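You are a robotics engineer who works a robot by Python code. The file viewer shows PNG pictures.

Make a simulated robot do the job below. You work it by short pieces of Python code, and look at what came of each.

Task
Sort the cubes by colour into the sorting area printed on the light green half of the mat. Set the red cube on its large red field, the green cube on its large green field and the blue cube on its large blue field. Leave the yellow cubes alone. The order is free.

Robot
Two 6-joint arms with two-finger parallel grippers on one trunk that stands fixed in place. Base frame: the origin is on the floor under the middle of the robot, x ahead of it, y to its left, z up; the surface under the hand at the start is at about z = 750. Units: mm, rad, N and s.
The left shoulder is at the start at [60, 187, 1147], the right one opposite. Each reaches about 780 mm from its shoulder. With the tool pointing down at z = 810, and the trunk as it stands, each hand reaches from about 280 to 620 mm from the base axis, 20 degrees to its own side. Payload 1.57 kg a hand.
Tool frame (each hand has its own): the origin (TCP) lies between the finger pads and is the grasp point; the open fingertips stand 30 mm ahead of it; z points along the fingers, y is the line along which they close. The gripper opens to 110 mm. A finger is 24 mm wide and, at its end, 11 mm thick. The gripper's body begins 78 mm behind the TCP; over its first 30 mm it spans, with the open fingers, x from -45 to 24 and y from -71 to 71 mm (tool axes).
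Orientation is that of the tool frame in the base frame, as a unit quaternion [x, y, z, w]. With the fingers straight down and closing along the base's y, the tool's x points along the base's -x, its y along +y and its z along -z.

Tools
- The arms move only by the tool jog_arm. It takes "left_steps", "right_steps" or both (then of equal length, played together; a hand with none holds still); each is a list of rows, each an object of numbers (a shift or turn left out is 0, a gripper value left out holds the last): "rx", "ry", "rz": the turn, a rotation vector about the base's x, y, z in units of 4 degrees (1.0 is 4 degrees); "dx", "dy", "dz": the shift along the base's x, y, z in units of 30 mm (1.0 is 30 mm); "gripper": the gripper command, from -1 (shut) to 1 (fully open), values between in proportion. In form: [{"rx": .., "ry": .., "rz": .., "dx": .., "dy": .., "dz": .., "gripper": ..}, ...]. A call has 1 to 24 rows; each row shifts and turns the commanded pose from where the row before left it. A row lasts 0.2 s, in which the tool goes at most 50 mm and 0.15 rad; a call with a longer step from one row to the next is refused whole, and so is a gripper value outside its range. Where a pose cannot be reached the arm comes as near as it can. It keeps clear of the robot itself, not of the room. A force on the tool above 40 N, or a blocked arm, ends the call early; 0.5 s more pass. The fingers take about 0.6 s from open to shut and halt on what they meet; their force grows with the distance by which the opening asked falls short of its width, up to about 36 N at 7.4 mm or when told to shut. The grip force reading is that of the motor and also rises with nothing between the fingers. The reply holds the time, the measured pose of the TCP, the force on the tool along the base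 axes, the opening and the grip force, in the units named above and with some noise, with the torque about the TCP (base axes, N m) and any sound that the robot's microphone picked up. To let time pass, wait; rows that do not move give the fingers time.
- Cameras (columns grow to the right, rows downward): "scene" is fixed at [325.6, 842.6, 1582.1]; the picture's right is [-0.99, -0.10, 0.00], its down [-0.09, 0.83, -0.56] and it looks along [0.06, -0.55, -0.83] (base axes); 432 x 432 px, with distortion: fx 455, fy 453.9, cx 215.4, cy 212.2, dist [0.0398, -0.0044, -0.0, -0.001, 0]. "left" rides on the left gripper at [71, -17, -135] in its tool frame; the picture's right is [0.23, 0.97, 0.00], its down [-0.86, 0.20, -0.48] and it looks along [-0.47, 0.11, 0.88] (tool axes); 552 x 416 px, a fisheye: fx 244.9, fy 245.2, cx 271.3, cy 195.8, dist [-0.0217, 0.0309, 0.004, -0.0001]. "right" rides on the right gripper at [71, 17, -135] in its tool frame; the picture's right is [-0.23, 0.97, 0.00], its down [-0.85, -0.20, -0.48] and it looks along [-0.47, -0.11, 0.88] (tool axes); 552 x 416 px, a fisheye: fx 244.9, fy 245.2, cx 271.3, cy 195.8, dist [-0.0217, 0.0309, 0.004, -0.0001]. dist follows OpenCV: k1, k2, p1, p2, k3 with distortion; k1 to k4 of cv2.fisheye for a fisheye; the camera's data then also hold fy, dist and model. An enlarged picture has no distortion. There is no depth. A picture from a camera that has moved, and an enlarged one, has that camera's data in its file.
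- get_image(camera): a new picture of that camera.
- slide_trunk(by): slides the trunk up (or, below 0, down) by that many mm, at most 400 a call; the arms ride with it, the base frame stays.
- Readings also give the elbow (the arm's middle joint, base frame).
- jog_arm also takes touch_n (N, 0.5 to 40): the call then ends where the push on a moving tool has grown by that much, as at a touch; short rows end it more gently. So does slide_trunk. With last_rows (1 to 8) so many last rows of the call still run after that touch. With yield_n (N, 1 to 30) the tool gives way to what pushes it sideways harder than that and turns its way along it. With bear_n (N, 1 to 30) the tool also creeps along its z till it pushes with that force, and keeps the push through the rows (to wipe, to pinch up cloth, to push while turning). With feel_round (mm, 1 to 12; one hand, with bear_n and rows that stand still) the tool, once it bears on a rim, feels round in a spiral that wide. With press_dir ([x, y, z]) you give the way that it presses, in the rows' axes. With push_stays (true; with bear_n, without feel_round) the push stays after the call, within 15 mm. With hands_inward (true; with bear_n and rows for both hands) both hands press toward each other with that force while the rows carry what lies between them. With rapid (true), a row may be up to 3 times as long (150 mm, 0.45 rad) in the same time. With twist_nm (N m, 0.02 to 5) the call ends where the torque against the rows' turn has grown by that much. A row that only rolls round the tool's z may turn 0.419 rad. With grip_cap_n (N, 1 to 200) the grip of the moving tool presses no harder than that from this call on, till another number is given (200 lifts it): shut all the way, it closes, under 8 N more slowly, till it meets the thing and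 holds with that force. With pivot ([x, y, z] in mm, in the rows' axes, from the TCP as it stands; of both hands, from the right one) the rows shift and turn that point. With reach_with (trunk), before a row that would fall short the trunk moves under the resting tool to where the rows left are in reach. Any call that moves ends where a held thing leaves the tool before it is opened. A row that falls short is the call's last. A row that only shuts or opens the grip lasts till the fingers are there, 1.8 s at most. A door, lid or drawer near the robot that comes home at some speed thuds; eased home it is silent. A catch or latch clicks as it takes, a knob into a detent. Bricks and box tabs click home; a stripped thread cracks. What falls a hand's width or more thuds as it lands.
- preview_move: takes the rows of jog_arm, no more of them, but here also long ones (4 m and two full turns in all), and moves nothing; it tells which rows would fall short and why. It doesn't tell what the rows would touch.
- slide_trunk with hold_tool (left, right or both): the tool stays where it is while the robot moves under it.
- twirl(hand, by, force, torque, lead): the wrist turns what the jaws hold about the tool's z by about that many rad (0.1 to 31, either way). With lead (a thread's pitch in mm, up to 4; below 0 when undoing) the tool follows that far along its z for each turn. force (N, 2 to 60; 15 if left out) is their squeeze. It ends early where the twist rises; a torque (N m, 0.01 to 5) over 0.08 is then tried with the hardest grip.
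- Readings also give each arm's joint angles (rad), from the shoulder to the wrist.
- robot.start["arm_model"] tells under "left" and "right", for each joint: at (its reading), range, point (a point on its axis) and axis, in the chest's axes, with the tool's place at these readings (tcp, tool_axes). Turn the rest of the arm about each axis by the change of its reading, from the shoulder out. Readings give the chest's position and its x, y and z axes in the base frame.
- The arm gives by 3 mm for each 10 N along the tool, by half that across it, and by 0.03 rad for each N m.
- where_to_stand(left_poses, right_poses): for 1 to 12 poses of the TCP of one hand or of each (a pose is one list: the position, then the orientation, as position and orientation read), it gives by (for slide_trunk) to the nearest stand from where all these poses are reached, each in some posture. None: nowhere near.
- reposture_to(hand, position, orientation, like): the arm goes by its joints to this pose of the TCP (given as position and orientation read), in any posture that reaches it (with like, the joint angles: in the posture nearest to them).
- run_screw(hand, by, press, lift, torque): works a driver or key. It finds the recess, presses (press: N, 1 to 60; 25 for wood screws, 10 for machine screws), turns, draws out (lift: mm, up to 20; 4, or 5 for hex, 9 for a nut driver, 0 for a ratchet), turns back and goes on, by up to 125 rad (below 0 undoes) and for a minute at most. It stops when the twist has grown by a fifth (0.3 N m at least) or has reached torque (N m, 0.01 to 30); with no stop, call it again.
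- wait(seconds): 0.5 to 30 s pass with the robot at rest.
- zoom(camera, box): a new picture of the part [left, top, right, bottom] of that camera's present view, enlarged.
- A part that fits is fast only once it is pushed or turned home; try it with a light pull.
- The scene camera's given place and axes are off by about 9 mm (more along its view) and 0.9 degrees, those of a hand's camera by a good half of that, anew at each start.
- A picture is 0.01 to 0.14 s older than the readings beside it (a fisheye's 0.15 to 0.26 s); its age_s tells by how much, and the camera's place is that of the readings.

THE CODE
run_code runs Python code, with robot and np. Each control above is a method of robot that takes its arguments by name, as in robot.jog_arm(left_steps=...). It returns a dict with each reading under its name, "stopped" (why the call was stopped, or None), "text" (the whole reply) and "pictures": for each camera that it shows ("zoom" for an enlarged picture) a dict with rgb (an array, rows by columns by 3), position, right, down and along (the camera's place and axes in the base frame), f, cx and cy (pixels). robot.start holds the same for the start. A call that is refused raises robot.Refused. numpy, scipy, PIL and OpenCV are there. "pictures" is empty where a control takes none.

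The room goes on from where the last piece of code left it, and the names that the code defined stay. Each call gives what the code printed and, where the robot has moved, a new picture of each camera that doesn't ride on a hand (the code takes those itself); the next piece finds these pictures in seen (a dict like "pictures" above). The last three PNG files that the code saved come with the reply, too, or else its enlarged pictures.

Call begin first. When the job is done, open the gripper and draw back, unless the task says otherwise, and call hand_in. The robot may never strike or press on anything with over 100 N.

Request:
begin()

```text
The code runs in /workdir/runs/start0.
clock: 0.0
left_position: [314.3, 461.6, 1008.2]
left_orientation: [-0.001, 1.0, -0.001, 0.0]
left_wrist_force: [1.0, 0.0, -0.6]
left_ft_torque: [0.0, -0.03, 0.04]
left_grip_width: 110.1
left_finger_force: 0.0
left_joint angles: [0.824, 0.463, 0.0, 1.801, 0.0, 0.878, -0.824]
left_elbow: [168.8, 303.4, 1386.3]
right_position: [405.6, 28.6, 1004.5]
right_orientation: [-0.001, 1.0, -0.001, -0.001]
right_wrist_force: [-0.8, 0.6, -0.7]
right_ft_torque: [-0.03, -0.04, 0.0]
right_grip_width: 109.9
right_finger_force: 0.0
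right_joint angles: [-0.555, 0.574, 0.0, 1.625, 0.0, 0.941, 0.555]
right_elbow: [215.8, -91.5, 1367.2]
trunk travel left (down, up): [-675.0, 315.0]
chest position: [0.9, 2.2, 1147.4]
chest axes: [[1.0, 0.0004, -0.001], [-0.0004, 1.0, -0.0014], [0.001, 0.0014, 1.0]]
at 0 s; pictures: scene
```

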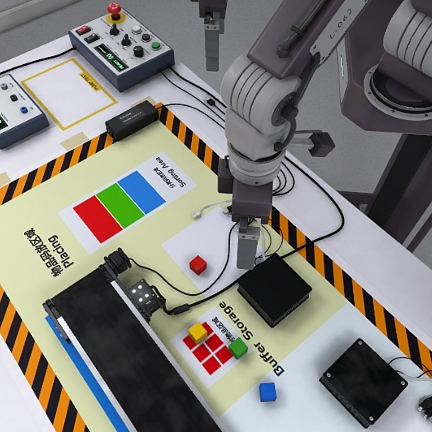

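```python
from PIL import Image
import json
def save(p,name,scale=1):
    im=Image.fromarray(p['rgb'])
    if scale!=1: im=im.resize((int(im.width*scale),int(im.height*scale)),Image.LANCZOS)
    im.save(name)
print({k:v for k,v in robot.start.items() if k not in('pictures','text')})
L=robot.get_image(camera='left'); R=robot.get_image(camera='right'); S=robot.get_image(camera='scene')
for n,r in(('left',L),('right',R),('scene',S)):
    print({k:v for k,v in r['pictures'][n].items() if k!='rgb'})
save(L['pictures']['left'],'l.png',2);save(R['pictures']['right'],'r.png',2);save(S['pictures']['scene'],'s.png',2.5)
```

```text
{'stopped': None, 'clock': 0.0, 'left_position': [314.3, 461.6, 1008.2], 'left_orientation': [-0.001, 1.0, -0.001, 0.0], 'left_wrist_force': [1.0, 0.0, -0.6], 'left_ft_torque': [0.0, -0.03, 0.04], 'left_grip_width': 110.1, 'left_finger_force': 0.0, 'left_joint angles': [0.824, 0.463, 0.0, 1.801, 0.0, 0.878, -0.824], 'left_elbow': [168.8, 303.4, 1386.3], 'right_position': [405.6, 28.6, 1004.5], 'right_orientation': [-0.001, 1.0, -0.001, -0.001], 'right_wrist_force': [-0.8, 0.6, -0.7], 'right_ft_torque': [-0.03, -0.04, 0.0], 'right_grip_width': 109.9, 'right_finger_force': 0.0, 'right_joint angles': [-0.555, 0.574, 0.0, 1.625, 0.0, 0.941, 0.555], 'right_elbow': [215.8, -91.5, 1367.2], 'trunk travel left (down, up)': [-675.0, 315.0], 'chest position': [0.9, 2.2, 1147.4], 'chest axes': [[1.0, 0.0004, -0.001], [-0.0004, 1.0, -0.0014], [0.001, 0.0014, 1.0]], 'arm_model': {'left': {'at': [0.82327, 0.46234, 0.0, 1.80066, 0.00052, 0.87773, -0.82345], 'range': [[-2.25147, 2.25147], [-0.31416, 2.70526], [0.0, 0.0], [0.03491, 2.56563], [-2.86234, 2.86234], [-0.95993, 2.00713], [-3.00197, 3.00197]], 'point': [[59.0, 185.9, -99.3], [58.9, 185.8, 0.7], [84.8, 213.7,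 77.4], [165.6, 300.8, 241.7], [222.2, 361.9, 216.2], [311.7, 458.5, 107.4], [311.8, 458.6, 37.4]], 'axis': [[-0.001, -0.0014, 1.0], [-0.7334, 0.6798, 0.0002], [0.0, 0.0, 0.0], [-0.7334, 0.6798, 0.0002], [-0.5239, -0.5655, 0.6369], [-0.7336, 0.6796, -0.0001], [-0.0018, -0.0018, 1.0]], 'slides': [False, False, False, False, False, False, False], 'tcp': [312.1, 458.9, -135.6], 'tool_axes': [[-1.0, -0.0002, -0.0018], [-0.0002, 1.0, 0.0018], [0.0018, 0.0018, -1.0]]}, 'right': {'at': [-0.55519, 0.57491, 0.0, 1.6256, 0.00035, 0.94091, 0.55432], 'range': [[-2.25147, 2.25147], [-0.31416, 2.70526], [0.0, 0.0], [0.03491, 2.56563], [-2.86234, 2.86234], [-0.95993, 2.00713], [-3.00197, 3.00197]], 'point': [[59.0, -188.8, -99.9], [58.9, -189.0, 0.1], [98.4, -164.5, 72.1], [214.5, -92.7, 222.0], [286.4, -48.0, 201.8], [403.9, 24.9, 101.4], [404.0, 25.1, 31.4]], 'axis': [[0.001, 0.0014, -1.0], [-0.5271, 0.8498, 0.0007], [0.0, 0.0, 0.0], [-0.5271, 0.8498, 0.0007], [0.6874, 0.4268, -0.5876], [-0.5269, 0.8499, 0.001], [0.001, 0.0018, -1.0]], 'slides': [False, False, False, False, False, False, False], 'tcp': [404.2, 25.4, -141.6], 'tool_axes': [[-1.0, -0.0005, -0.001], [-0.0005, 1.0, 0.0018], [0.001, 0.0018, -1.0]]}}}
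{'position': array([ 242.1,  445.9, 1143.6]), 'right': array([-0.2274,  0.9738, -0.0012]), 'down': array([0.8554, 0.2003, 0.4777]), 'along': array([ 0.4654,  0.1076, -0.8786]), 'f': 244.9, 'cx': 271.3, 'cy': 195.8, 'fy': 245.2, 'dist': array([-0.0217,  0.0309,  0.004 , -0.0001]), 'model': 'fisheye', 'age_s': 0.188}
{'position': array([ 335.2,   47. , 1138. ]), 'right': array([ 0.2256,  0.9743, -0.002 ]), 'down': array([ 0.8562, -0.1972,  0.4776]), 'along': array([ 0.4648, -0.1095, -0.8786]), 'f': 244.9, 'cx': 271.3, 'cy': 195.8, 'fy': 245.2, 'dist': array([-0.0217,  0.0309,  0.004 , -0.0001]), 'model': 'fisheye', 'age_s': 0.227}
{'position': array([ 325.6,  842.6, 1582.1]), 'right': array([-0.9946, -0.1041,  0.    ]), 'down': array([-0.0865,  0.8263, -0.5565]), 'along': array([ 0.0579, -0.5535, -0.8309]), 'f': 455.0, 'cx': 215.4, 'cy': 212.2, 'fy': 453.9, 'dist': array([ 0.0398, -0.0044, -0.    , -0.001 ,  0.    ]), 'model': 'radial', 'age_s': 0.026}
at 0 s; pictures: l.png, r.png, s.png
```

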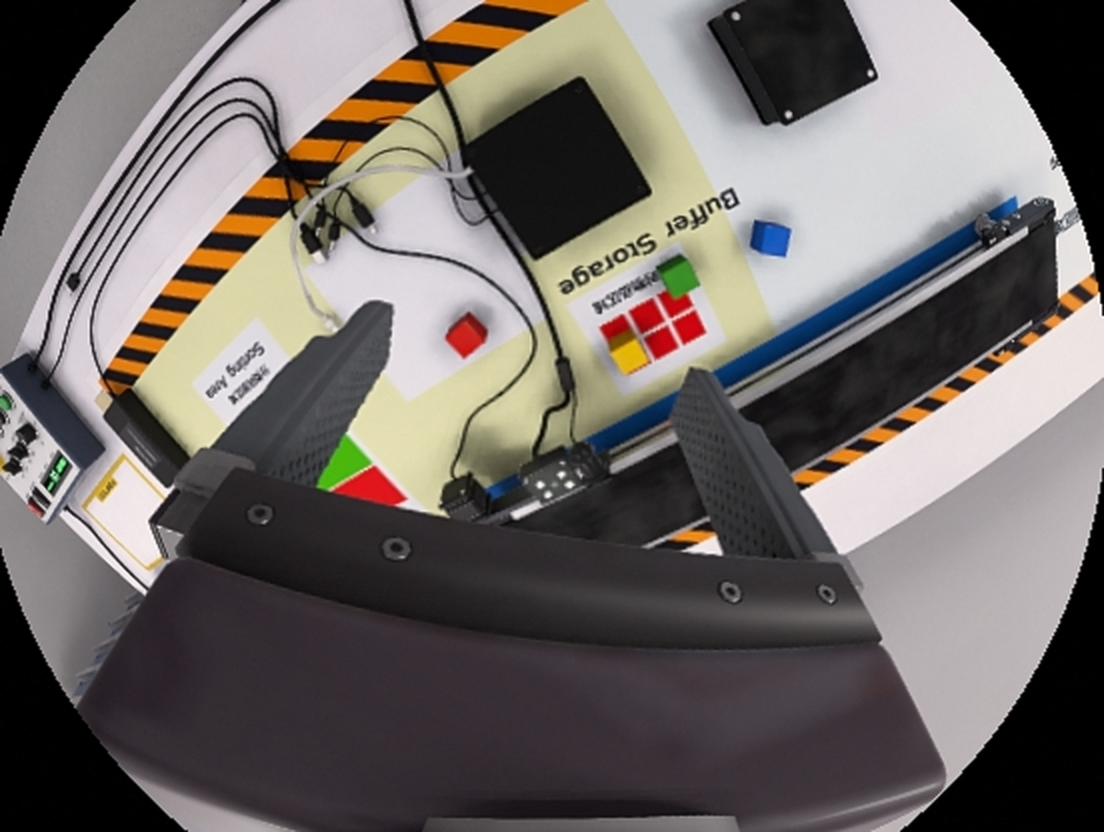

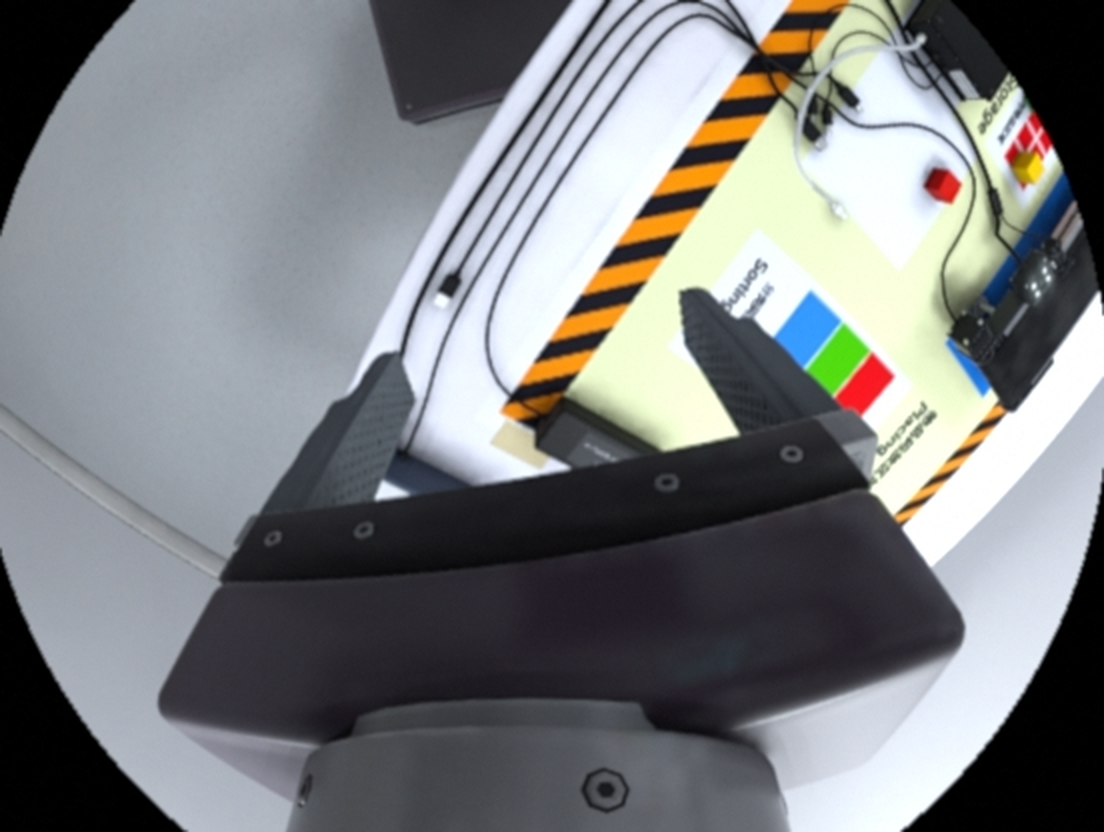

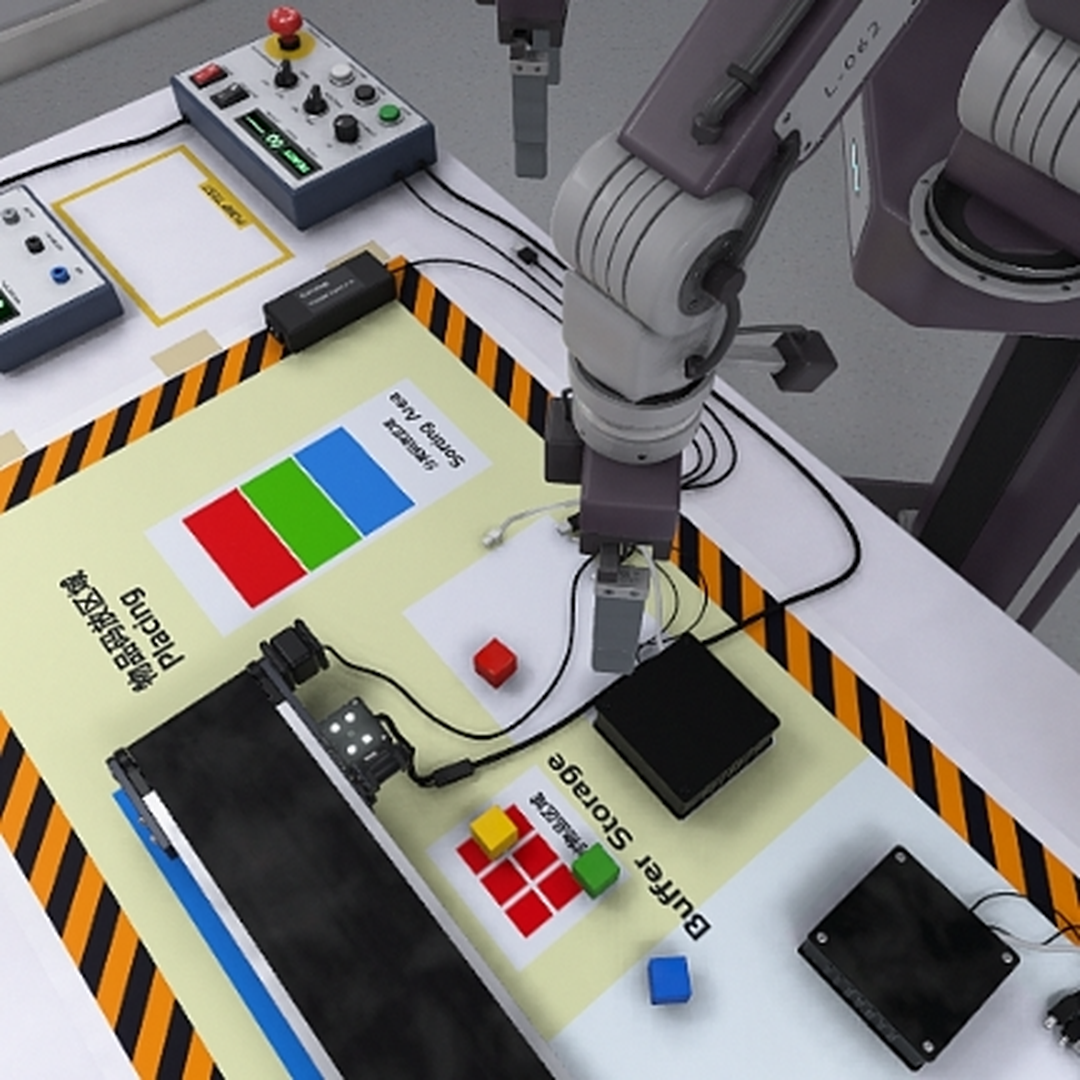

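```python
import cv2
from scipy.spatial.transform import Rotation as Rot
def ray(p,u,v):
    K=np.array([[p['f'],0,p['cx']],[0,p.get('fy',p['f']),p['cy']],[0,0,1.]])
    pt=np.array([[[u,v]]],float)
    m=p.get('model')
    if m=='fisheye': x,y=cv2.fisheye.undistortPoints(pt,K,np.array(p['dist'],float))[0,0]
    elif 'dist' in p and p['dist'] is not None and np.any(p['dist']): x,y=cv2.undistortPoints(pt,K,np.array(p['dist'],float))[0,0]
    else: x,y=(u-p['cx'])/K[0,0],(v-p['cy'])/K[1,1]
    d=x*np.array(p['right'])+y*np.array(p['down'])+np.array(p['along'])
    return np.array(p['position'],float),d/np.linalg.norm(d)
def onz(p,u,v,z):
    o,d=ray(p,u,v); return o+d*(z-o[2])/d[2]
def proj(p,X):
    X=np.atleast_2d(np.array(X,float))
    Rm=np.array([p['right'],p['down'],p['along']]); c=(X-p['position'])@Rm.T
    K=np.array([[p['f'],0,p['cx']],[0,p.get('fy',p['f']),p['cy']],[0,0,1.]])
    if p.get('model')=='fisheye': return cv2.fisheye.projectPoints(c[None],np.zeros(3),np.zeros(3),K,np.array(p['dist'],float))[0][0]
    d=np.array(p['dist'],float) if p.get('dist') is not None else np.zeros(5)
    return cv2.projectPoints(c,np.zeros(3),np.zeros(3),K,d)[0][:,0]
def tri(rs):
    A=np.zeros((3,3));b=np.zeros(3)
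    for o,d in rs:
        M=np.eye(3)-np.outer(d,d);A+=M;b+=M@o
    X=np.linalg.solve(A,b)
    return X,[round(float(np.linalg.norm(np.cross(X-o,d))),1) for o,d in rs]
l=L['pictures']['left'];r=R['pictures']['right'];s=S['pictures']['scene']
f2=lambda a,k:((a[0]+.5)/k-.5,(a[1]+.5)/k-.5)
obs={'red':((467,335),(943,186),(495,662)),'yellow':((629,353),(1028,167),(494,832)),'green':((678,275),None,(596,869)),'blue':((771,238),None,(670,980))}
for n,(a,b,c) in obs.items():
    rs=[ray(l,*f2(a,2)),ray(s,*f2(c,2.5))]
    if b: rs.append(ray(r,*f2(b,2)))
    print(n,tri(rs),onz(l,*f2(a,2),762),onz(s,*f2(c,2.5),762))
for n,c,b in(('bluef',(354,481),(808,330)),('greenf',(300,514),(838,360)),('redf',(244,548),(868,386))):
    print(n,onz(s,*f2(c,2.5),750),onz(r,*f2(b,2),750))
z1=robot.zoom(camera='scene',box=[150,220,310,420]);save(z1['pictures']['zoom'],'z1.png',2)
z2=robot.zoom(camera='left',box=[210,80,410,230]);save(z2['pictures']['zoom'],'z2.png',2)
print({k:v for k,v in z2['pictures']['zoom'].items() if k!='rgb'},z2['pictures']['zoom']['rgb'].shape)
```

```text
red (array([407.19349688, 419.36238612, 753.43483858]), [3.0, 2.7, 0.5]) [405.49486003 417.57375574 762.        ] [404.94575737 426.30161186 762.        ]
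yellow (array([391.606842  , 559.90245084, 750.6269969 ]), [2.9, 3.0, 0.2]) [390.12733299 555.91137223 762.        ] [388.00760324 565.02124486 762.        ]
green (array([313.11764142, 579.97868916, 750.1143676 ]), [2.1, 2.1]) [312.91034613 575.38844399 762.        ] [311.35791206 584.38154719 762.        ]
blue (array([256.46747177, 651.49626463, 750.1836358 ]), [2.1, 2.1]) [258.05637579 644.9282533  762.        ] [255.38375944 654.5377995  762.        ]
bluef [556.19147122 251.14390029 750.        ] [531.74058419 255.78776343 750.        ]
greenf [596.64913951 292.03009385 750.        ] [570.92825481 292.34703895 750.        ]
redf [636.88947412 332.47076251 750.        ] [610.40449289 334.84224243 750.        ]
{'position': array([ 242.1,  445.9, 1143.6]), 'right': array([-0.2274,  0.9738, -0.0012]), 'down': array([0.8554, 0.2003, 0.4777]), 'along': array([ 0.4654,  0.1076, -0.8786]), 'f': 564.5, 'cx': 156.9, 'cy': 395.7, 'age_s': 0.188} (552, 552, 3)
at 0 s; pictures: z1.png, z2.png
```

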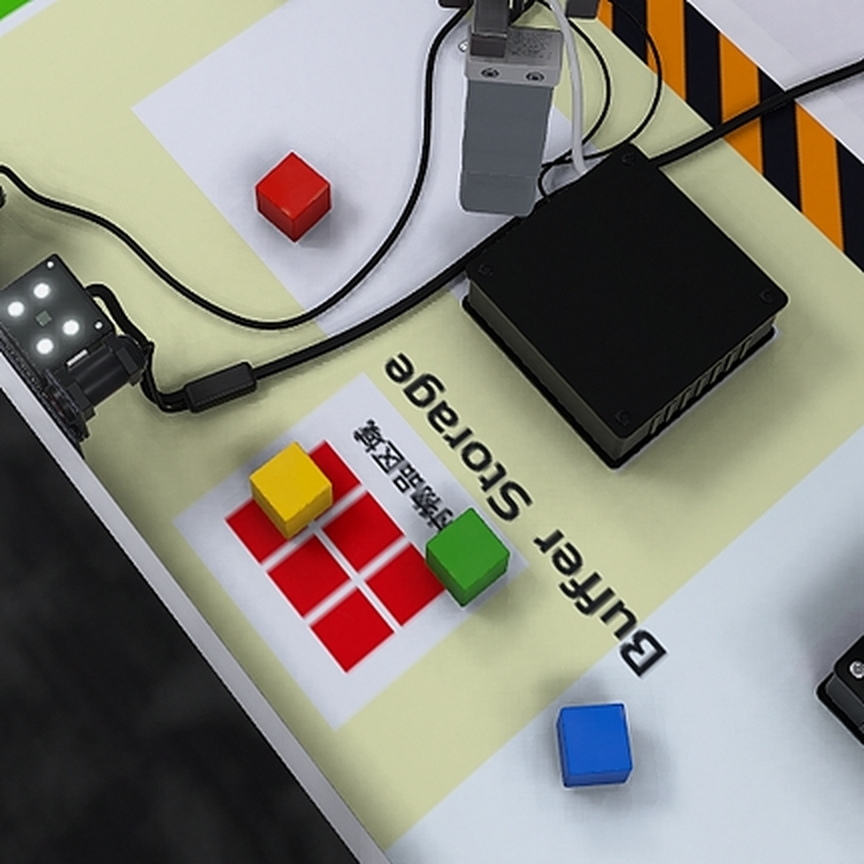

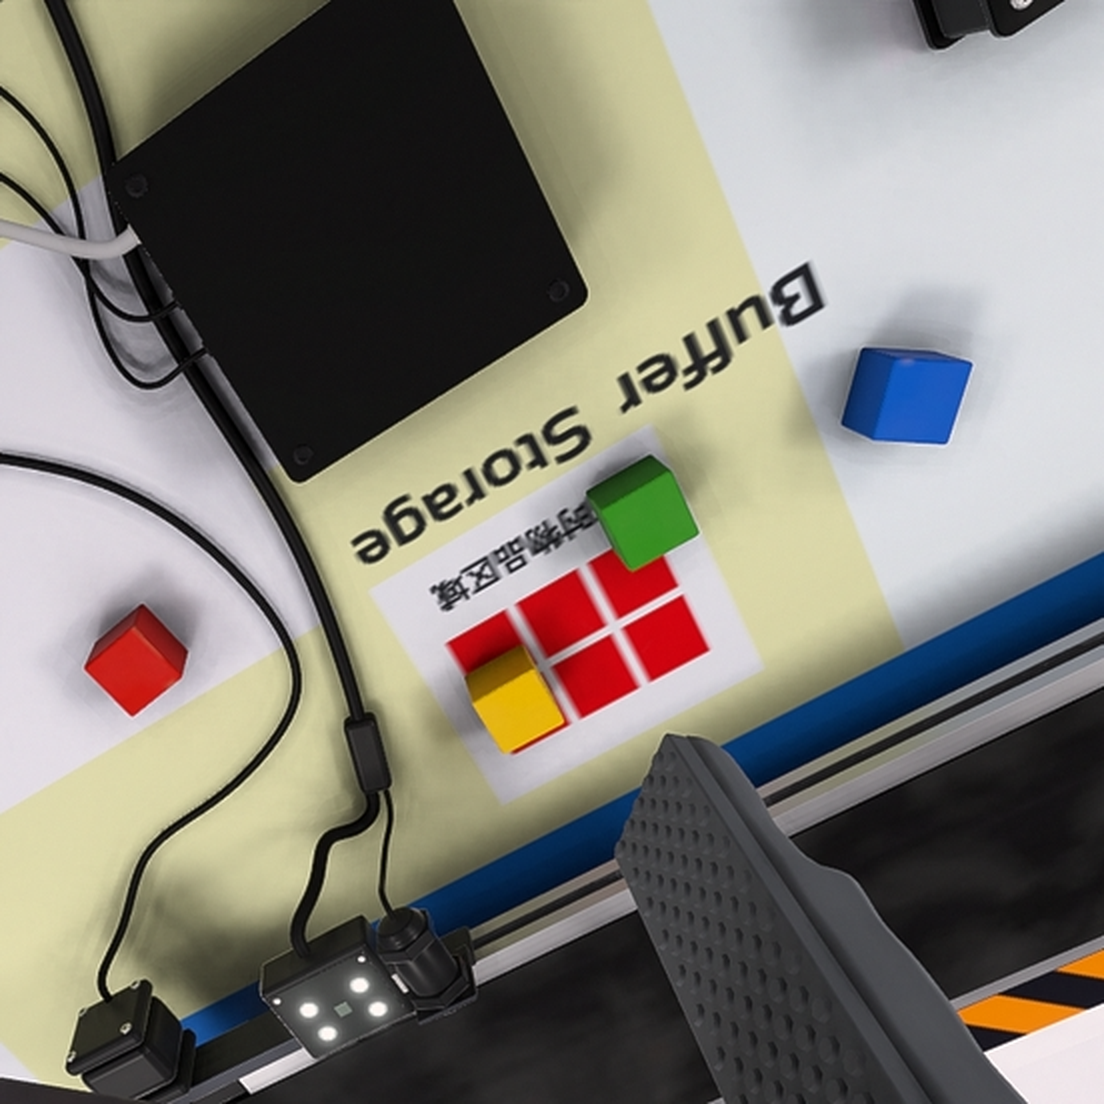

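```python
zl=z2['pictures']['zoom'];zs=z1['pictures']['zoom']
tops={'red':[(85,667),(132,618),(181,666),(133,716)],'green':[(608,506),(669,478),(698,535),(636,570)],'blue':[(889,358),(972,361),(947,443),(866,440)]}
for n,c in tops.items():
    P=np.array([onz(zl,*f2(a,2),770) for a in c]);E=np.roll(P,-1,0)-P
    print(n,P.mean(0).round(1),np.linalg.norm(E,axis=1).round(1),(np.degrees(np.arctan2(E[:,1],E[:,0]))%90).round(1))
for n,c in {'blue':[(342,427),(414,504),(364,536),(295,456)],'green':[(292,457),(361,538),(308,572),(240,487)],'red':[(237,489),(306,573),(253,608),(183,520)]}.items():
    P=np.array([onz(s,*f2(a,2.5),748) for a in c]);E=np.roll(P,-1,0)-P
    print(n,P.mean(0).round(1),np.linalg.norm(E,axis=1).round(1),(np.degrees(np.arctan2(E[:,1],E[:,0]))%90).round(1))
R0=Rot.from_quat([0,1,0,0])
def ori(psi,lean=0): return Rot.from_euler('z',psi,degrees=True)*Rot.from_euler('y',-lean,degrees=True)*R0
def pose(p,psi,lean): return list(map(float,p))+list(map(float,ori(psi,lean).as_quat()))
for p,psi,lean in [((637,332,780),45,0),((637,332,780),45,20),((637,332,780),45,25),((637,332,780),45,30),((597,292,780),45,15),((597,292,780),45,25),((556,251,780),45,0),((556,251,780),45,15),((257,650,780),100,0),((257,650,780),100,15),((312,578,780),45,25),((406,419,780),55,25)]:
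    print(p,psi,lean,robot.where_to_stand(left_poses=[pose(p,psi,lean)])['text'])
```

```text
red [405.6 417.4 770. ] [25.7 24.  26.9 24.7] [58.4 55.  59.6 52.4]
green [314.8 578.3 770. ] [20.9 22.7 22.6 25. ] [39.1 46.7 45.4 42.5]
blue [259.2 645.9 770. ] [26.1 24.9 26.3 24.9] [11.2 10.6 11.1 10. ]
blue [557.8 248.4 748. ] [114.7  54.2 113.6  52.7] [45.4 45.5 44.6 46.8]
green [597.9 289.  748. ] [114.4  55.1 115.2  54.7] [44.4 45.6 44.2 44.8]
red [637.9 329.5 748. ] [114.8  53.3 116.5  54.4] [44.9 46.6 45.5 44.7]
(637, 332, 780) 45 0 by: None
(637, 332, 780) 45 20 by: None
(637, 332, 780) 45 25 by: -100.0
(637, 332, 780) 45 30 by: -100.0
(597, 292, 780) 45 15 by: -100.0
(597, 292, 780) 45 25 by: -100.0
(556, 251, 780) 45 0 by: -100.0
(556, 251, 780) 45 15 by: -100.0
(257, 650, 780) 100 0 by: -100.0
(257, 650, 780) 100 15 by: -100.0
(312, 578, 780) 45 25 by: 0.0
(406, 419, 780) 55 25 by: 0.0
at 0 s; pictures: scene
```

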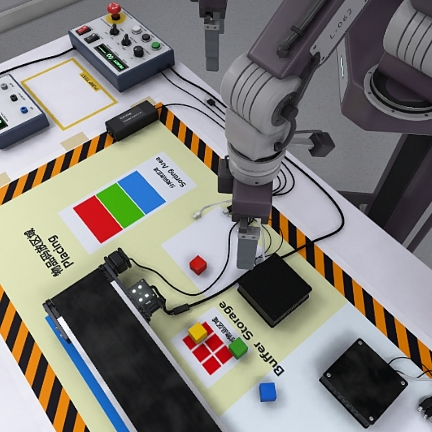

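```python
import time
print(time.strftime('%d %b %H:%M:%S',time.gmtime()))
ST={'r':L}
def upd(r): ST['r']=r; return r
def cur(h='left'):
    r=ST['r']; return np.array(r[h+'_position'],float),Rot.from_quat(r[h+'_orientation'])
def hl(Rr):
    M=Rr.as_matrix(); y=M[:,1]; psi=np.degrees(np.arctan2(y[1],y[0]))-90
    hd=np.array([np.cos(np.radians(psi)),np.sin(np.radians(psi)),0])
    return round(psi,1),round(np.degrees(np.arctan2(M[:,2]@hd,-M[2,2])),1),round(np.degrees(np.arcsin(y[2])),1)
def show(r,h='left'):
    print(h,r[h+'_position'],'psi/lean/roll',hl(Rot.from_quat(r[h+'_orientation'])),'F',r[h+'_wrist_force'],'w',r[h+'_grip_width'],r[h+'_finger_force'],'stop',r['stopped'],'t',r['clock'],'chestz',r['chest position'][2])
def rows_to(p,Rt=None,h='left',step=22,rstep=0.08,start=None):
    p0,R0_=start if start else cur(h)
    d=np.array(p,float)-p0
    rv=(Rt*R0_.inv()).as_rotvec() if Rt is not None else np.zeros(3)
    n=int(max(1,np.ceil(np.linalg.norm(d)/step),np.ceil(np.linalg.norm(rv)/rstep)))
    w=np.ones(n)
    if n>=3: w=np.r_[0.4,np.ones(n-1),0.4]
    w/=w.sum()
    return [dict(dx=float(d[0]*k/30),dy=float(d[1]*k/30),dz=float(d[2]*k/30),rx=float(np.degrees(rv[0])*k/4),ry=float(np.degrees(rv[1])*k/4),rz=float(np.degrees(rv[2])*k/4)) for k in w]
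def go(p,Rt=None,h='left',step=22,rstep=0.08,quiet=False,**kw):
    rows=rows_to(p,Rt,h,step,rstep)
    for i in range(0,len(rows),24):
        r=upd(robot.jog_arm(**{h+'_steps':rows[i:i+24]},**kw))
        if r['stopped']: break
    if not quiet or r['stopped']: show(r,h)
    return r
def prev(p,Rt=None,h='left'):
    print(robot.preview_move(**{h+'_steps':rows_to(p,Rt,h,40,0.14)[:24]})['text'])
def pic(c='left'):
    robot.wait(seconds=0.5)
    r=robot.get_image(camera=c); return r['pictures'][c]
prev((330,520,1010),ori(45,0))
r=go((330,520,1010),ori(45,0))
print(r['text'])
p1=pic();save(p1,'l.png',2)
```

```text
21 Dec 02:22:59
Traceback (most recent call last):
  File "code4", line 35, in <module>
    prev((330,520,1010),ori(45,0))
    ~~~~^^^^^^^^^^^^^^^^^^^^^^^^^^
  File "code4", line 31, in prev
    print(robot.preview_move(**{h+'_steps':rows_to(p,Rt,h,40,0.14)[:24]})['text'])
                                           ~~~~~~~^^^^^^^^^^^^^^^^
  File "code4", line 15, in rows_to
    p0,R0_=start if start else cur(h)
                               ~~~^^^
  File "code4", line 7, in cur
    r=ST['r']; return np.array(r[h+'_position'],float),Rot.from_quat(r[h+'_orientation'])
                               ~^^^^^^^^^^^^^^^
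KeyError: 'left_position'
at 0 s; pictures: none, as the robot has not moved
```

```python
upd(robot.start)
prev((330,520,1010),ori(45,0))
r=go((330,520,1010),ori(45,0))
print(r['text'])
def pic(c='left'):
    upd(robot.wait(seconds=0.5))
    r=robot.get_image(camera=c); return r['pictures'][c]
p1=pic();save(p1,'l.png',2)
```

```text
every row is in reach
left [329.0, 519.7, 1011.5] psi/lean/roll (np.float64(44.6), np.float64(-0.1), np.float64(0.3)) F [0.5, -0.3, -0.4] w 110.1 0.0 stop None t 3.3 chestz 1147.4
clock: 3.3
left_position: [329.0, 519.7, 1011.5]
left_orientation: [-0.379, 0.925, 0.002, -0.002]
left_wrist_force: [0.5, -0.3, -0.4]
left_ft_torque: [-0.01, 0.01, -0.02]
left_grip_width: 110.1
left_finger_force: 0.0
left_joint angles: [0.888, 0.623, 0.0, 1.499, -0.003, 1.018, -0.108]
left_elbow: [179.6, 334.5, 1360.9]
right_position: [405.8, 28.4, 1004.7]
right_orientation: [-0.001, 1.0, -0.001, -0.001]
right_wrist_force: [0.0, -0.3, 0.0]
right_ft_torque: [-0.01, 0.03, 0.0]
right_grip_width: 109.9
right_finger_force: 0.0
right_joint angles: [-0.555, 0.576, 0.0, 1.623, 0.0, 0.944, 0.553]
right_elbow: [215.8, -91.5, 1367.2]
left joints allow a turn about the tool's z of: [2.793, -2.967]
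trunk travel left (down, up): [-675.0, 315.0]
chest position: [1.0, 2.4, 1147.4]
chest axes: [[1.0, 0.0, -0.001], [0.0, 1.0, -0.0015], [0.001, 0.0015, 1.0]]
at 4 s; pictures: scene, l.png
```

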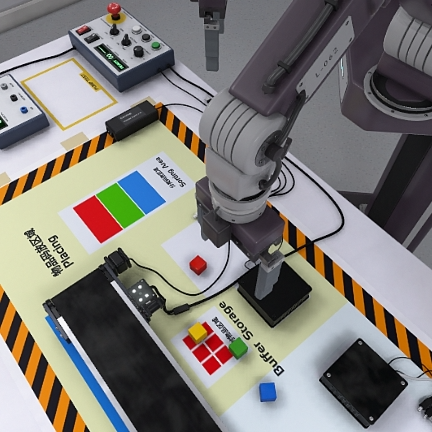

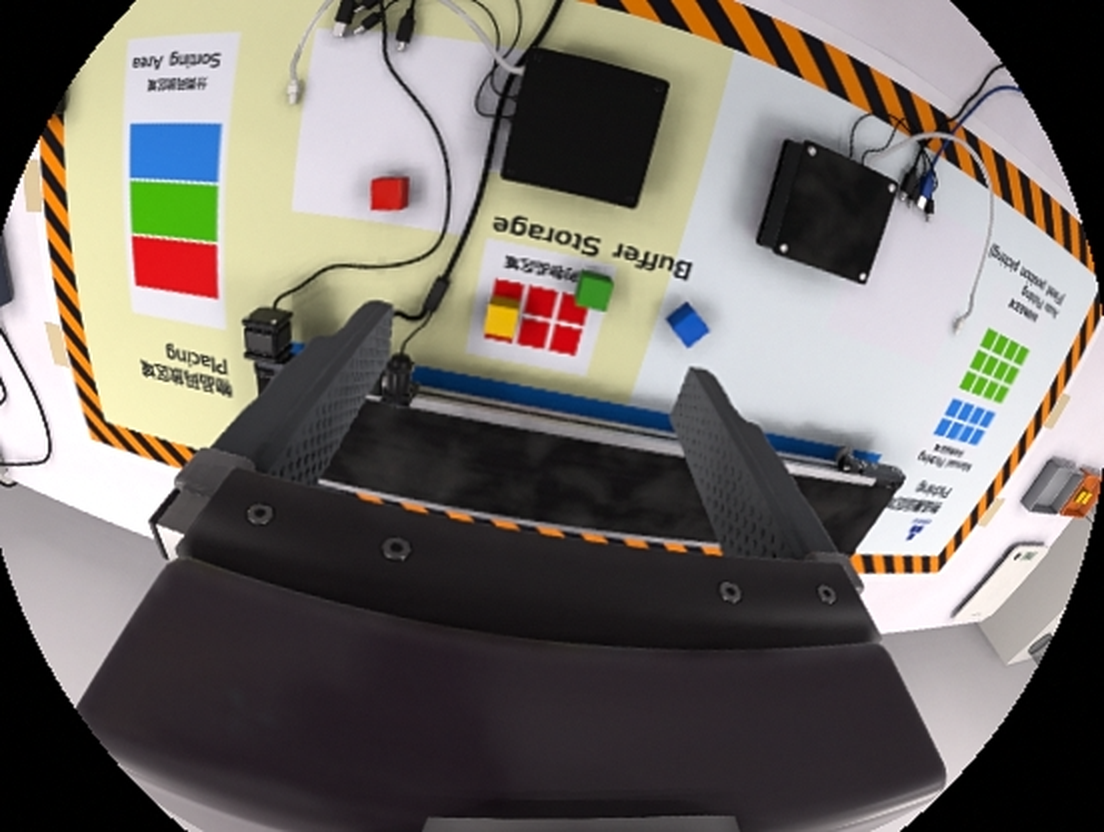

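```python
r=upd(robot.slide_trunk(by=-100,hold_tool='both'));show(r);show(r,'right')
prev((430,440,900),ori(56,0))
r=go((430,440,900),ori(56,0))
p2=pic();save(p2,'l.png',2)
def zm(c,X,half=40,p=None):
    p=p or robot.get_image(camera=c)['pictures'][c]
    u,v=proj(p,X)[0]
    H,W=p['rgb'].shape[:2]
    u=min(max(u,half),W-half);v=min(max(v,half),H-half)
    return robot.zoom(camera=c,box=[int(u-half),int(v-half),int(u+half),int(v+half)])['pictures']['zoom']
zr1=zm('left',(406,418,760),46);save(zr1,'z.png',2)
```

```text
left [329.4, 520.0, 1012.0] psi/lean/roll (np.float64(44.6), np.float64(-0.0), np.float64(0.3)) F [0.5, 0.1, -0.4] w 110.1 0.1 stop None t 5.8 chestz 1048.5
right [405.5, 28.3, 1004.0] psi/lean/roll (np.float64(0.1), np.float64(-0.0), np.float64(-0.1)) F [0.0, 0.5, -0.1] w 109.9 0.0 stop None t 5.8 chestz 1048.5
every row is in reach
left [428.3, 438.1, 899.7] psi/lean/roll (np.float64(56.3), np.float64(0.2), np.float64(-0.1)) F [0.3, 0.3, 0.5] w 110.1 0.1 stop None t 8.0 chestz 1048.6
at 9 s; pictures: scene, l.png, z.png
```

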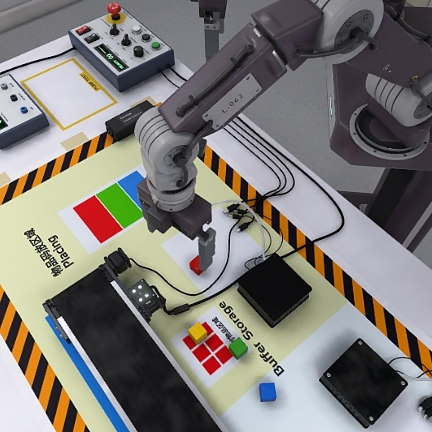

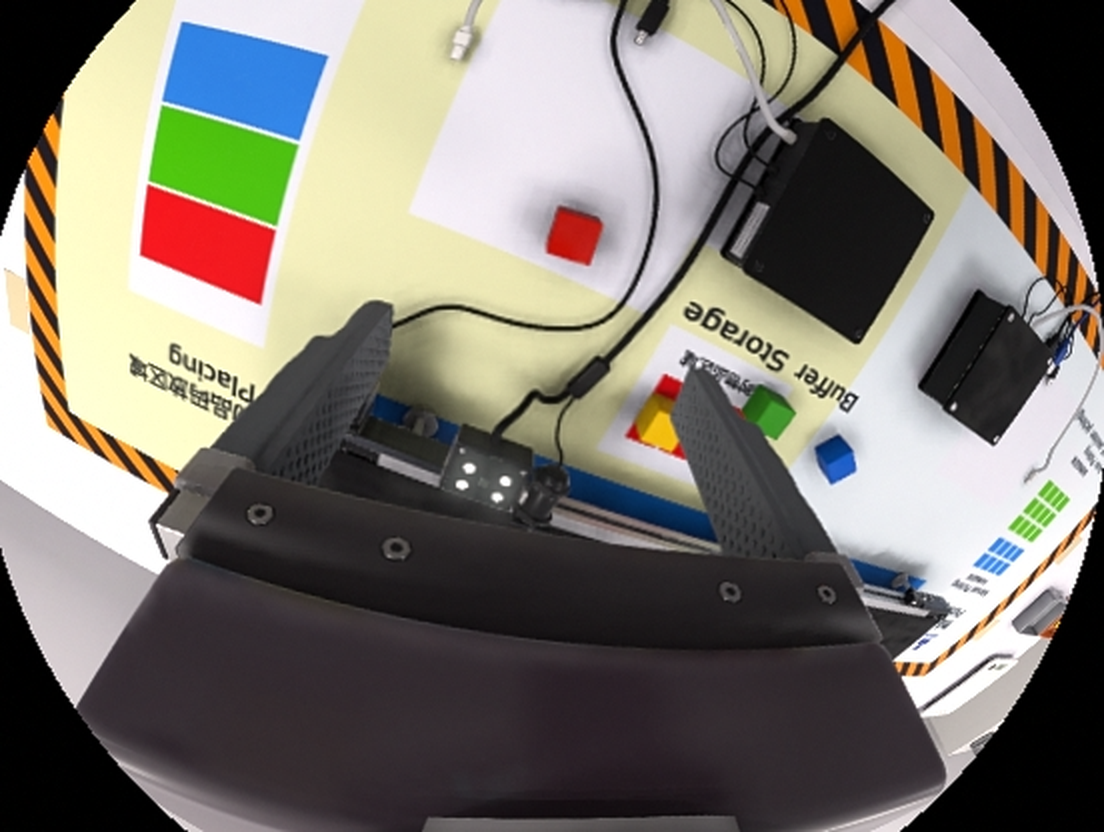

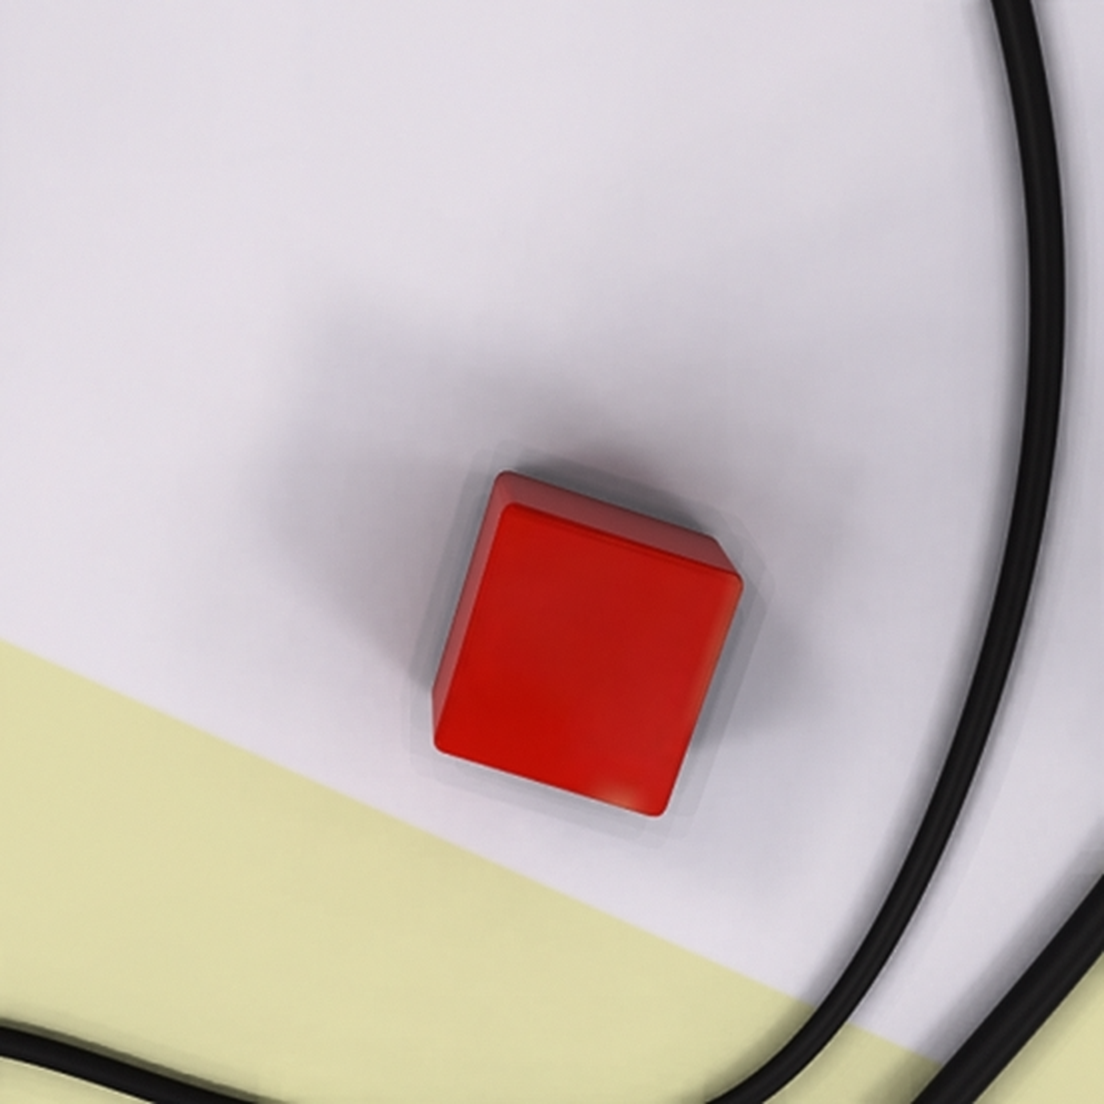

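```python
def top(p,c,z,k=2):
    P=np.array([onz(p,*f2(a,k),z) for a in c]);E=np.roll(P,-1,0)-P
    print(P.mean(0).round(1),np.linalg.norm(E,axis=1).round(1),(np.degrees(np.arctan2(E[:,1],E[:,0]))%90).round(1));return P
cr1=[(506,500),(746,574),(663,820),(432,747)]
top(zr1,cr1,775)
A=[(131,123),(221,124),(218,299),(135,283)];B=[(181,22),(328,56),(262,305),(140,254)]
for a,b in zip(A,B): print(tri([ray(p1,*f2(a,2)),ray(p2,*f2(b,2))]))
def grip(g,h='left',**kw):
    r=upd(robot.jog_arm(**{h+'_steps':[dict(gripper=g),dict(),dict(),dict()]},**kw));show(r,h);return r
grip(-0.05)
Rr=ori(56,28)
zt=Rr.as_matrix()[:,2]
prev(np.array([406,418,762])-zt*110,Rr)
r=go(np.array([406,418,762])-zt*110,Rr)
p3=pic();save(p3,'l.png',2)
zr2=zm('left',(406,418,760),60);save(zr2,'z.png',2)
```

```text
[403.8 421.7 775. ] [24.8 25.3 25.  24.8] [53.4 53.3 52.3 52.7]
(array([565.12233715, 196.46995122, 773.93731919]), [0.8, 0.8])
(array([488.48102958, 273.06774467, 773.80352244]), [0.1, 0.1])
(array([603.60552166, 384.36731583, 766.47273754]), [1.5, 1.5])
(array([673.24161731, 306.8559642 , 775.54242994]), [1.2, 1.2])
left [429.3, 438.4, 902.2] psi/lean/roll (np.float64(56.3), np.float64(0.1), np.float64(-0.2)) F [-0.4, 0.3, -0.1] w 51.8 0.0 stop None t 10.1 chestz 1048.6
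every row is in reach
left [378.0, 375.2, 857.2] psi/lean/roll (np.float64(56.1), np.float64(27.6), np.float64(0.1)) F [0.2, -0.4, -0.3] w 51.8 0.0 stop None t 12.1 chestz 1048.3
at 13 s; pictures: scene, l.png, z.png
```

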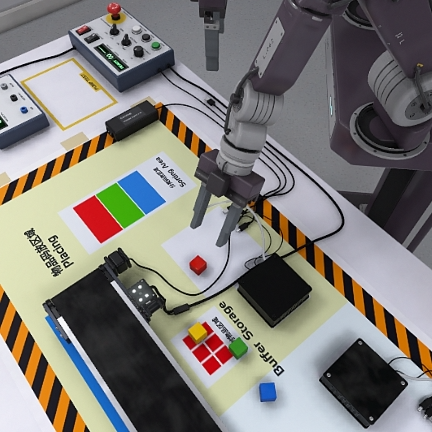

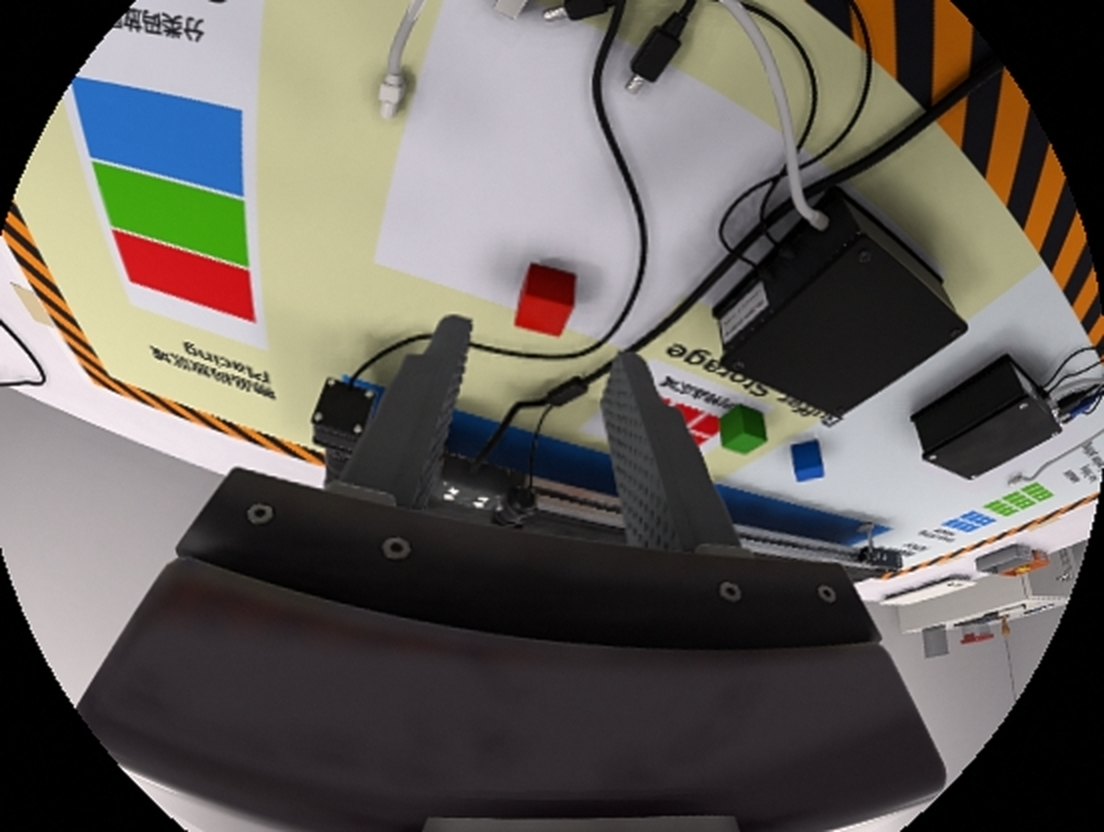

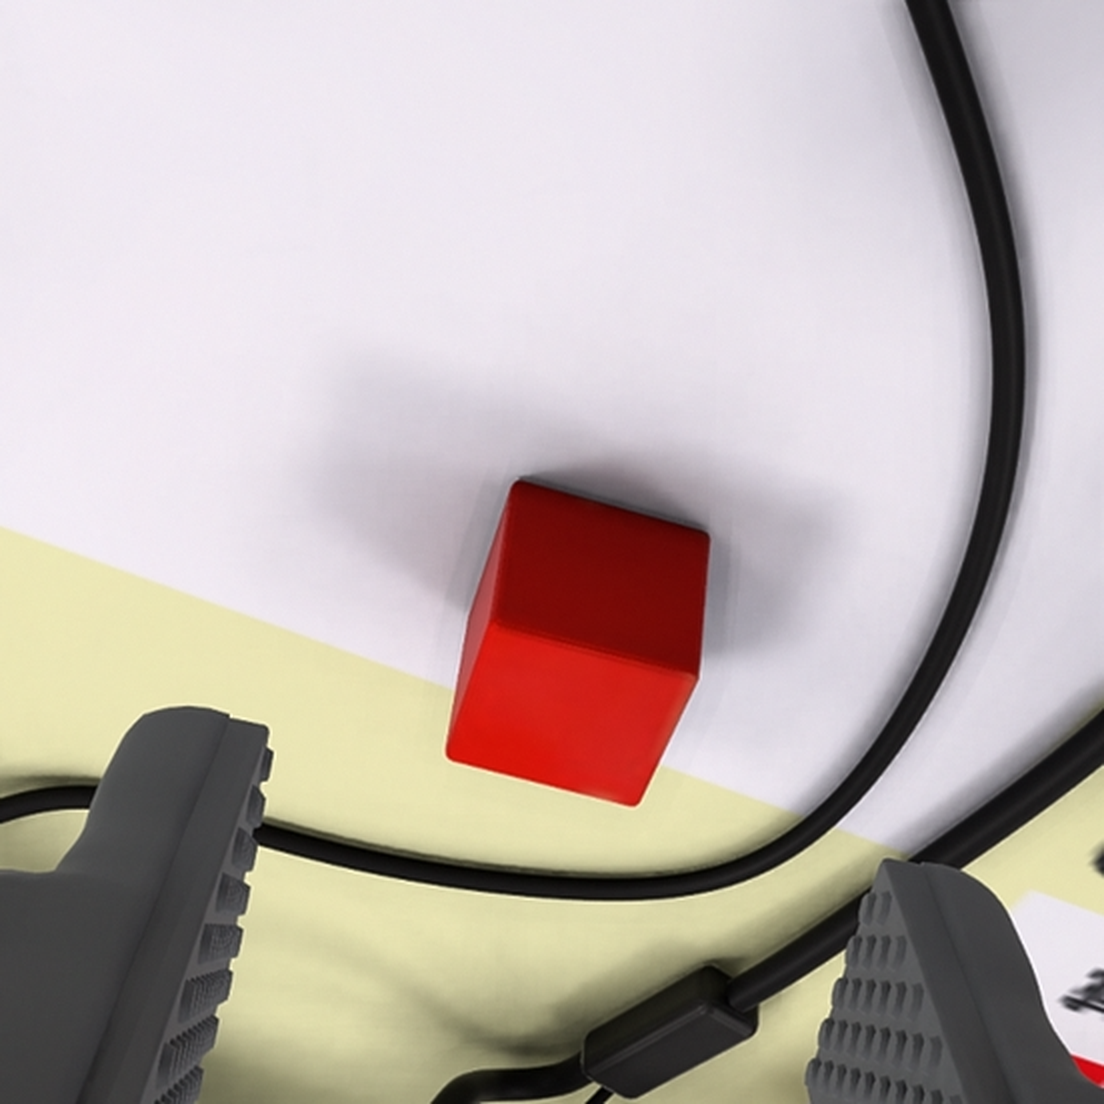

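```python
from scipy.optimize import least_squares
cr2=[(495,622),(699,675),(638,808),(444,759)]
for a,b in zip(cr1,cr2): print(tri([ray(zr1,*f2(a,2)),ray(zr2,*f2(b,2))]))
top(zr2,cr2,775)
def corr(p,x):
    q=dict(p);M=np.array([p['right'],p['down'],p['along']]).T
    q['position']=np.array(p['position'])+M@x[:3]
    M2=M@Rot.from_rotvec(x[3:6]).as_matrix()
    q['right'],q['down'],q['along']=M2.T
    return q
OB=[] # (name, picture, px)
for i,(a,b,c) in enumerate(zip(A,B,[(75,77),(242,110),(254,322),(131,281)])):
    OB+= [('f%d'%i,p1,f2(a,2)),('f%d'%i,p2,f2(b,2))]
    if i: OB.append(('f%d'%i,p3,f2(c,2)))
for i,(a,b,c) in enumerate(zip(cr1,cr2,[(132,617),(182,666),(133,717),(84,667)])):
    OB+=[('r%d'%i,zr1,f2(a,2)),('r%d'%i,zr2,f2(b,2))]
OB+=[('fw',l,f2((404,397),2)),('fw',p1,f2((292,210),2)),('fw',p2,f2((409,211),2)),('fw',p3,f2((375,263),2)),('f2',l,f2((408,499),2))]
def ba(OB,verbose=True):
    names=sorted({o[0] for o in OB})
    X0={n:onz([o for o in OB if o[0]==n][0][1],*[o for o in OB if o[0]==n][0][2],750 if n[0]=='f' else 775) for n in names}
    def res(v):
        x=v[:6];zt_=v[6];h=v[7];out=[]
        for n,p,uv in OB:
            i=names.index(n);X=[v[8+2*i],v[9+2*i],zt_+(0 if n[0]=='f' else h)]
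            o,d=ray(corr(p,x),*uv);e=np.cross((X-o)/np.linalg.norm(X-o),d);out+=list(e/0.003)
        return np.r_[out,x[:3]/3,x[3:]/0.006,(h-25)/1]
    v0=np.r_[np.zeros(6),750,25,np.concatenate([X0[n][:2] for n in names])]
    so=least_squares(res,v0);v=so.x
    sd=np.sqrt(np.diag(np.linalg.inv(so.jac.T@so.jac)))
    print('mount',v[:3].round(1),np.degrees(v[3:6]).round(2),'table',v[6].round(1),'+-',sd[6].round(1),'h',v[7].round(1),'rms',np.sqrt(np.mean(so.fun**2)).round(2))
    P={n:v[8+2*i:10+2*i] for i,n in enumerate(names)}
    if verbose: print({n:P[n].round(1) for n in names})
    return v[:6],v[6],P
XC,ZT,PP=ba(OB)
print(np.mean([PP['r%d'%i] for i in range(4)],0))
pt,Rt=cur()
for nm,x in(('raw',np.zeros(6)),('corr',XC)):
  for uv in[(267,726),(884,860)]:
    o,d=ray(corr(zr2,x),*f2(uv,2));o=Rt.inv().apply(o-pt);d=Rt.inv().apply(d)
    print(nm,(o+d*(30-o[2])/d[2]).round(1))
```

```text
(array([406.08593199, 403.95811275, 778.44926187]), [0.1, 0.1])
(array([386.64636537, 418.40623195, 778.38012348]), [0.2, 0.2])
(array([401.54620603, 438.48186142, 778.0220975 ]), [0.2, 0.2])
(array([421.09051874, 423.24009533, 778.47008363]), [0.2, 0.2])
[405.6 424.1 775. ] [24.5 25.1 25.2 25. ] [53.6 53.2 53.2 51.5]
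mount [ 2.6 -0.6  0.6] [0.03 0.52 0.31] table 753.0 +- 1.3 h 24.7 rms 0.48
{'f0': array([571. , 187.2]), 'f1': array([490.2, 267.6]), 'f2': array([605.9, 385.8]), 'f3': array([685.7, 304.1]), 'fw': array([482.4, 376. ]), 'r0': array([401.2, 405.4]), 'r1': array([381.8, 419.9]), 'r2': array([396.6, 439.7]), 'r3': array([416.1, 424.6])}
[398.94199558 422.40664612]
raw [  6.3 -26.6  30. ]
raw [ 6.5 28.2 30. ]
corr [  8.  -22.5  30. ]
corr [ 7.9 32.2 30. ]
at 13 s; pictures: none, as the robot has not moved
```

```python
FP=(zr2,pt.copy(),Rt)
def fing(x):
    out=[]
    for uv in[(267,726),(884,860)]:
        o,d=ray(corr(FP[0],x),*f2(uv,2));o=FP[2].inv().apply(o-FP[1]);d=FP[2].inv().apply(d)
        out.append(o+d*(30-o[2])/d[2])
    return np.array(out)
def ba(OB,verbose=True):
    names=sorted({o[0] for o in OB})
    X0={n:onz([o for o in OB if o[0]==n][0][1],*[o for o in OB if o[0]==n][0][2],750 if n[0]=='f' else 775) for n in names}
    def res(v):
        x=v[:6];zt_=v[6];h=v[7];out=[]
        for n,p,uv in OB:
            i=names.index(n);X=[v[8+2*i],v[9+2*i],zt_+(0 if n[0]=='f' else h)]
            o,d=ray(corr(p,x),*uv);e=np.cross((X-o)/np.linalg.norm(X-o),d);out+=list(e/0.003)
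        F=fing(x)
        return np.r_[out,x[:3]/3,x[3:]/0.006,(h-25)/1,F[:,1].mean()/0.4,(F[0,0]-F[1,0])/0.5]
    v0=np.r_[np.zeros(6),750,25,np.concatenate([X0[n][:2] for n in names])]
    so=least_squares(res,v0);v=so.x
    sd=np.sqrt(np.diag(np.linalg.inv(so.jac.T@so.jac)))
    print('mount',v[:3].round(1),np.degrees(v[3:6]).round(2),'table',v[6].round(1),'+-',sd[6].round(1),'h',v[7].round(1),'rms',np.sqrt(np.mean(so.fun**2)).round(2),fing(v[:6]).round(1).tolist())
    P={n:v[8+2*i:10+2*i] for i,n in enumerate(names)}
    if verbose: print({n:P[n].round(1) for n in names})
    return v[:6],v[6],P
XC,ZT,PP=ba(OB)
cR=np.r_[np.mean([PP['r%d'%i] for i in range(4)],0),ZT+12.5];print(cR)
Rr=ori(53,28);zt=Rr.as_matrix()[:,2]
r=go(cR-zt*62,Rr,step=12)
p4=pic();save(p4,'l.png',2)
zr3=zm('left',cR,70);save(zr3,'z.png',2)
zs=zm('scene',cR,36);save(zs,'zs.png',2)
```

```text
mount [-1.8 -3.8 -0.9] [-0.31  0.63  0.24] table 752.4 +- 1.3 h 24.7 rms 0.58 [[9.6, -27.1, 30.0], [9.5, 27.6, 30.0]]
{'f0': array([574.1, 184.8]), 'f1': array([493.4, 264.6]), 'f2': array([609.2, 382.8]), 'f3': array([689.1, 301.4]), 'fw': array([485.3, 372.8]), 'r0': array([404.3, 402. ]), 'r1': array([384.9, 416.5]), 'r2': array([399.6, 436.5]), 'r3': array([419.2, 421.4])}
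[402.00578348 419.12031779 764.89788532]
left [382.9, 396.0, 819.0] psi/lean/roll (np.float64(52.9), np.float64(28.1), np.float64(-0.0)) F [0.1, -0.3, -0.5] w 51.8 0.2 stop None t 13.9 chestz 1048.3
at 14 s; pictures: scene, l.png, z.png, zs.png
```

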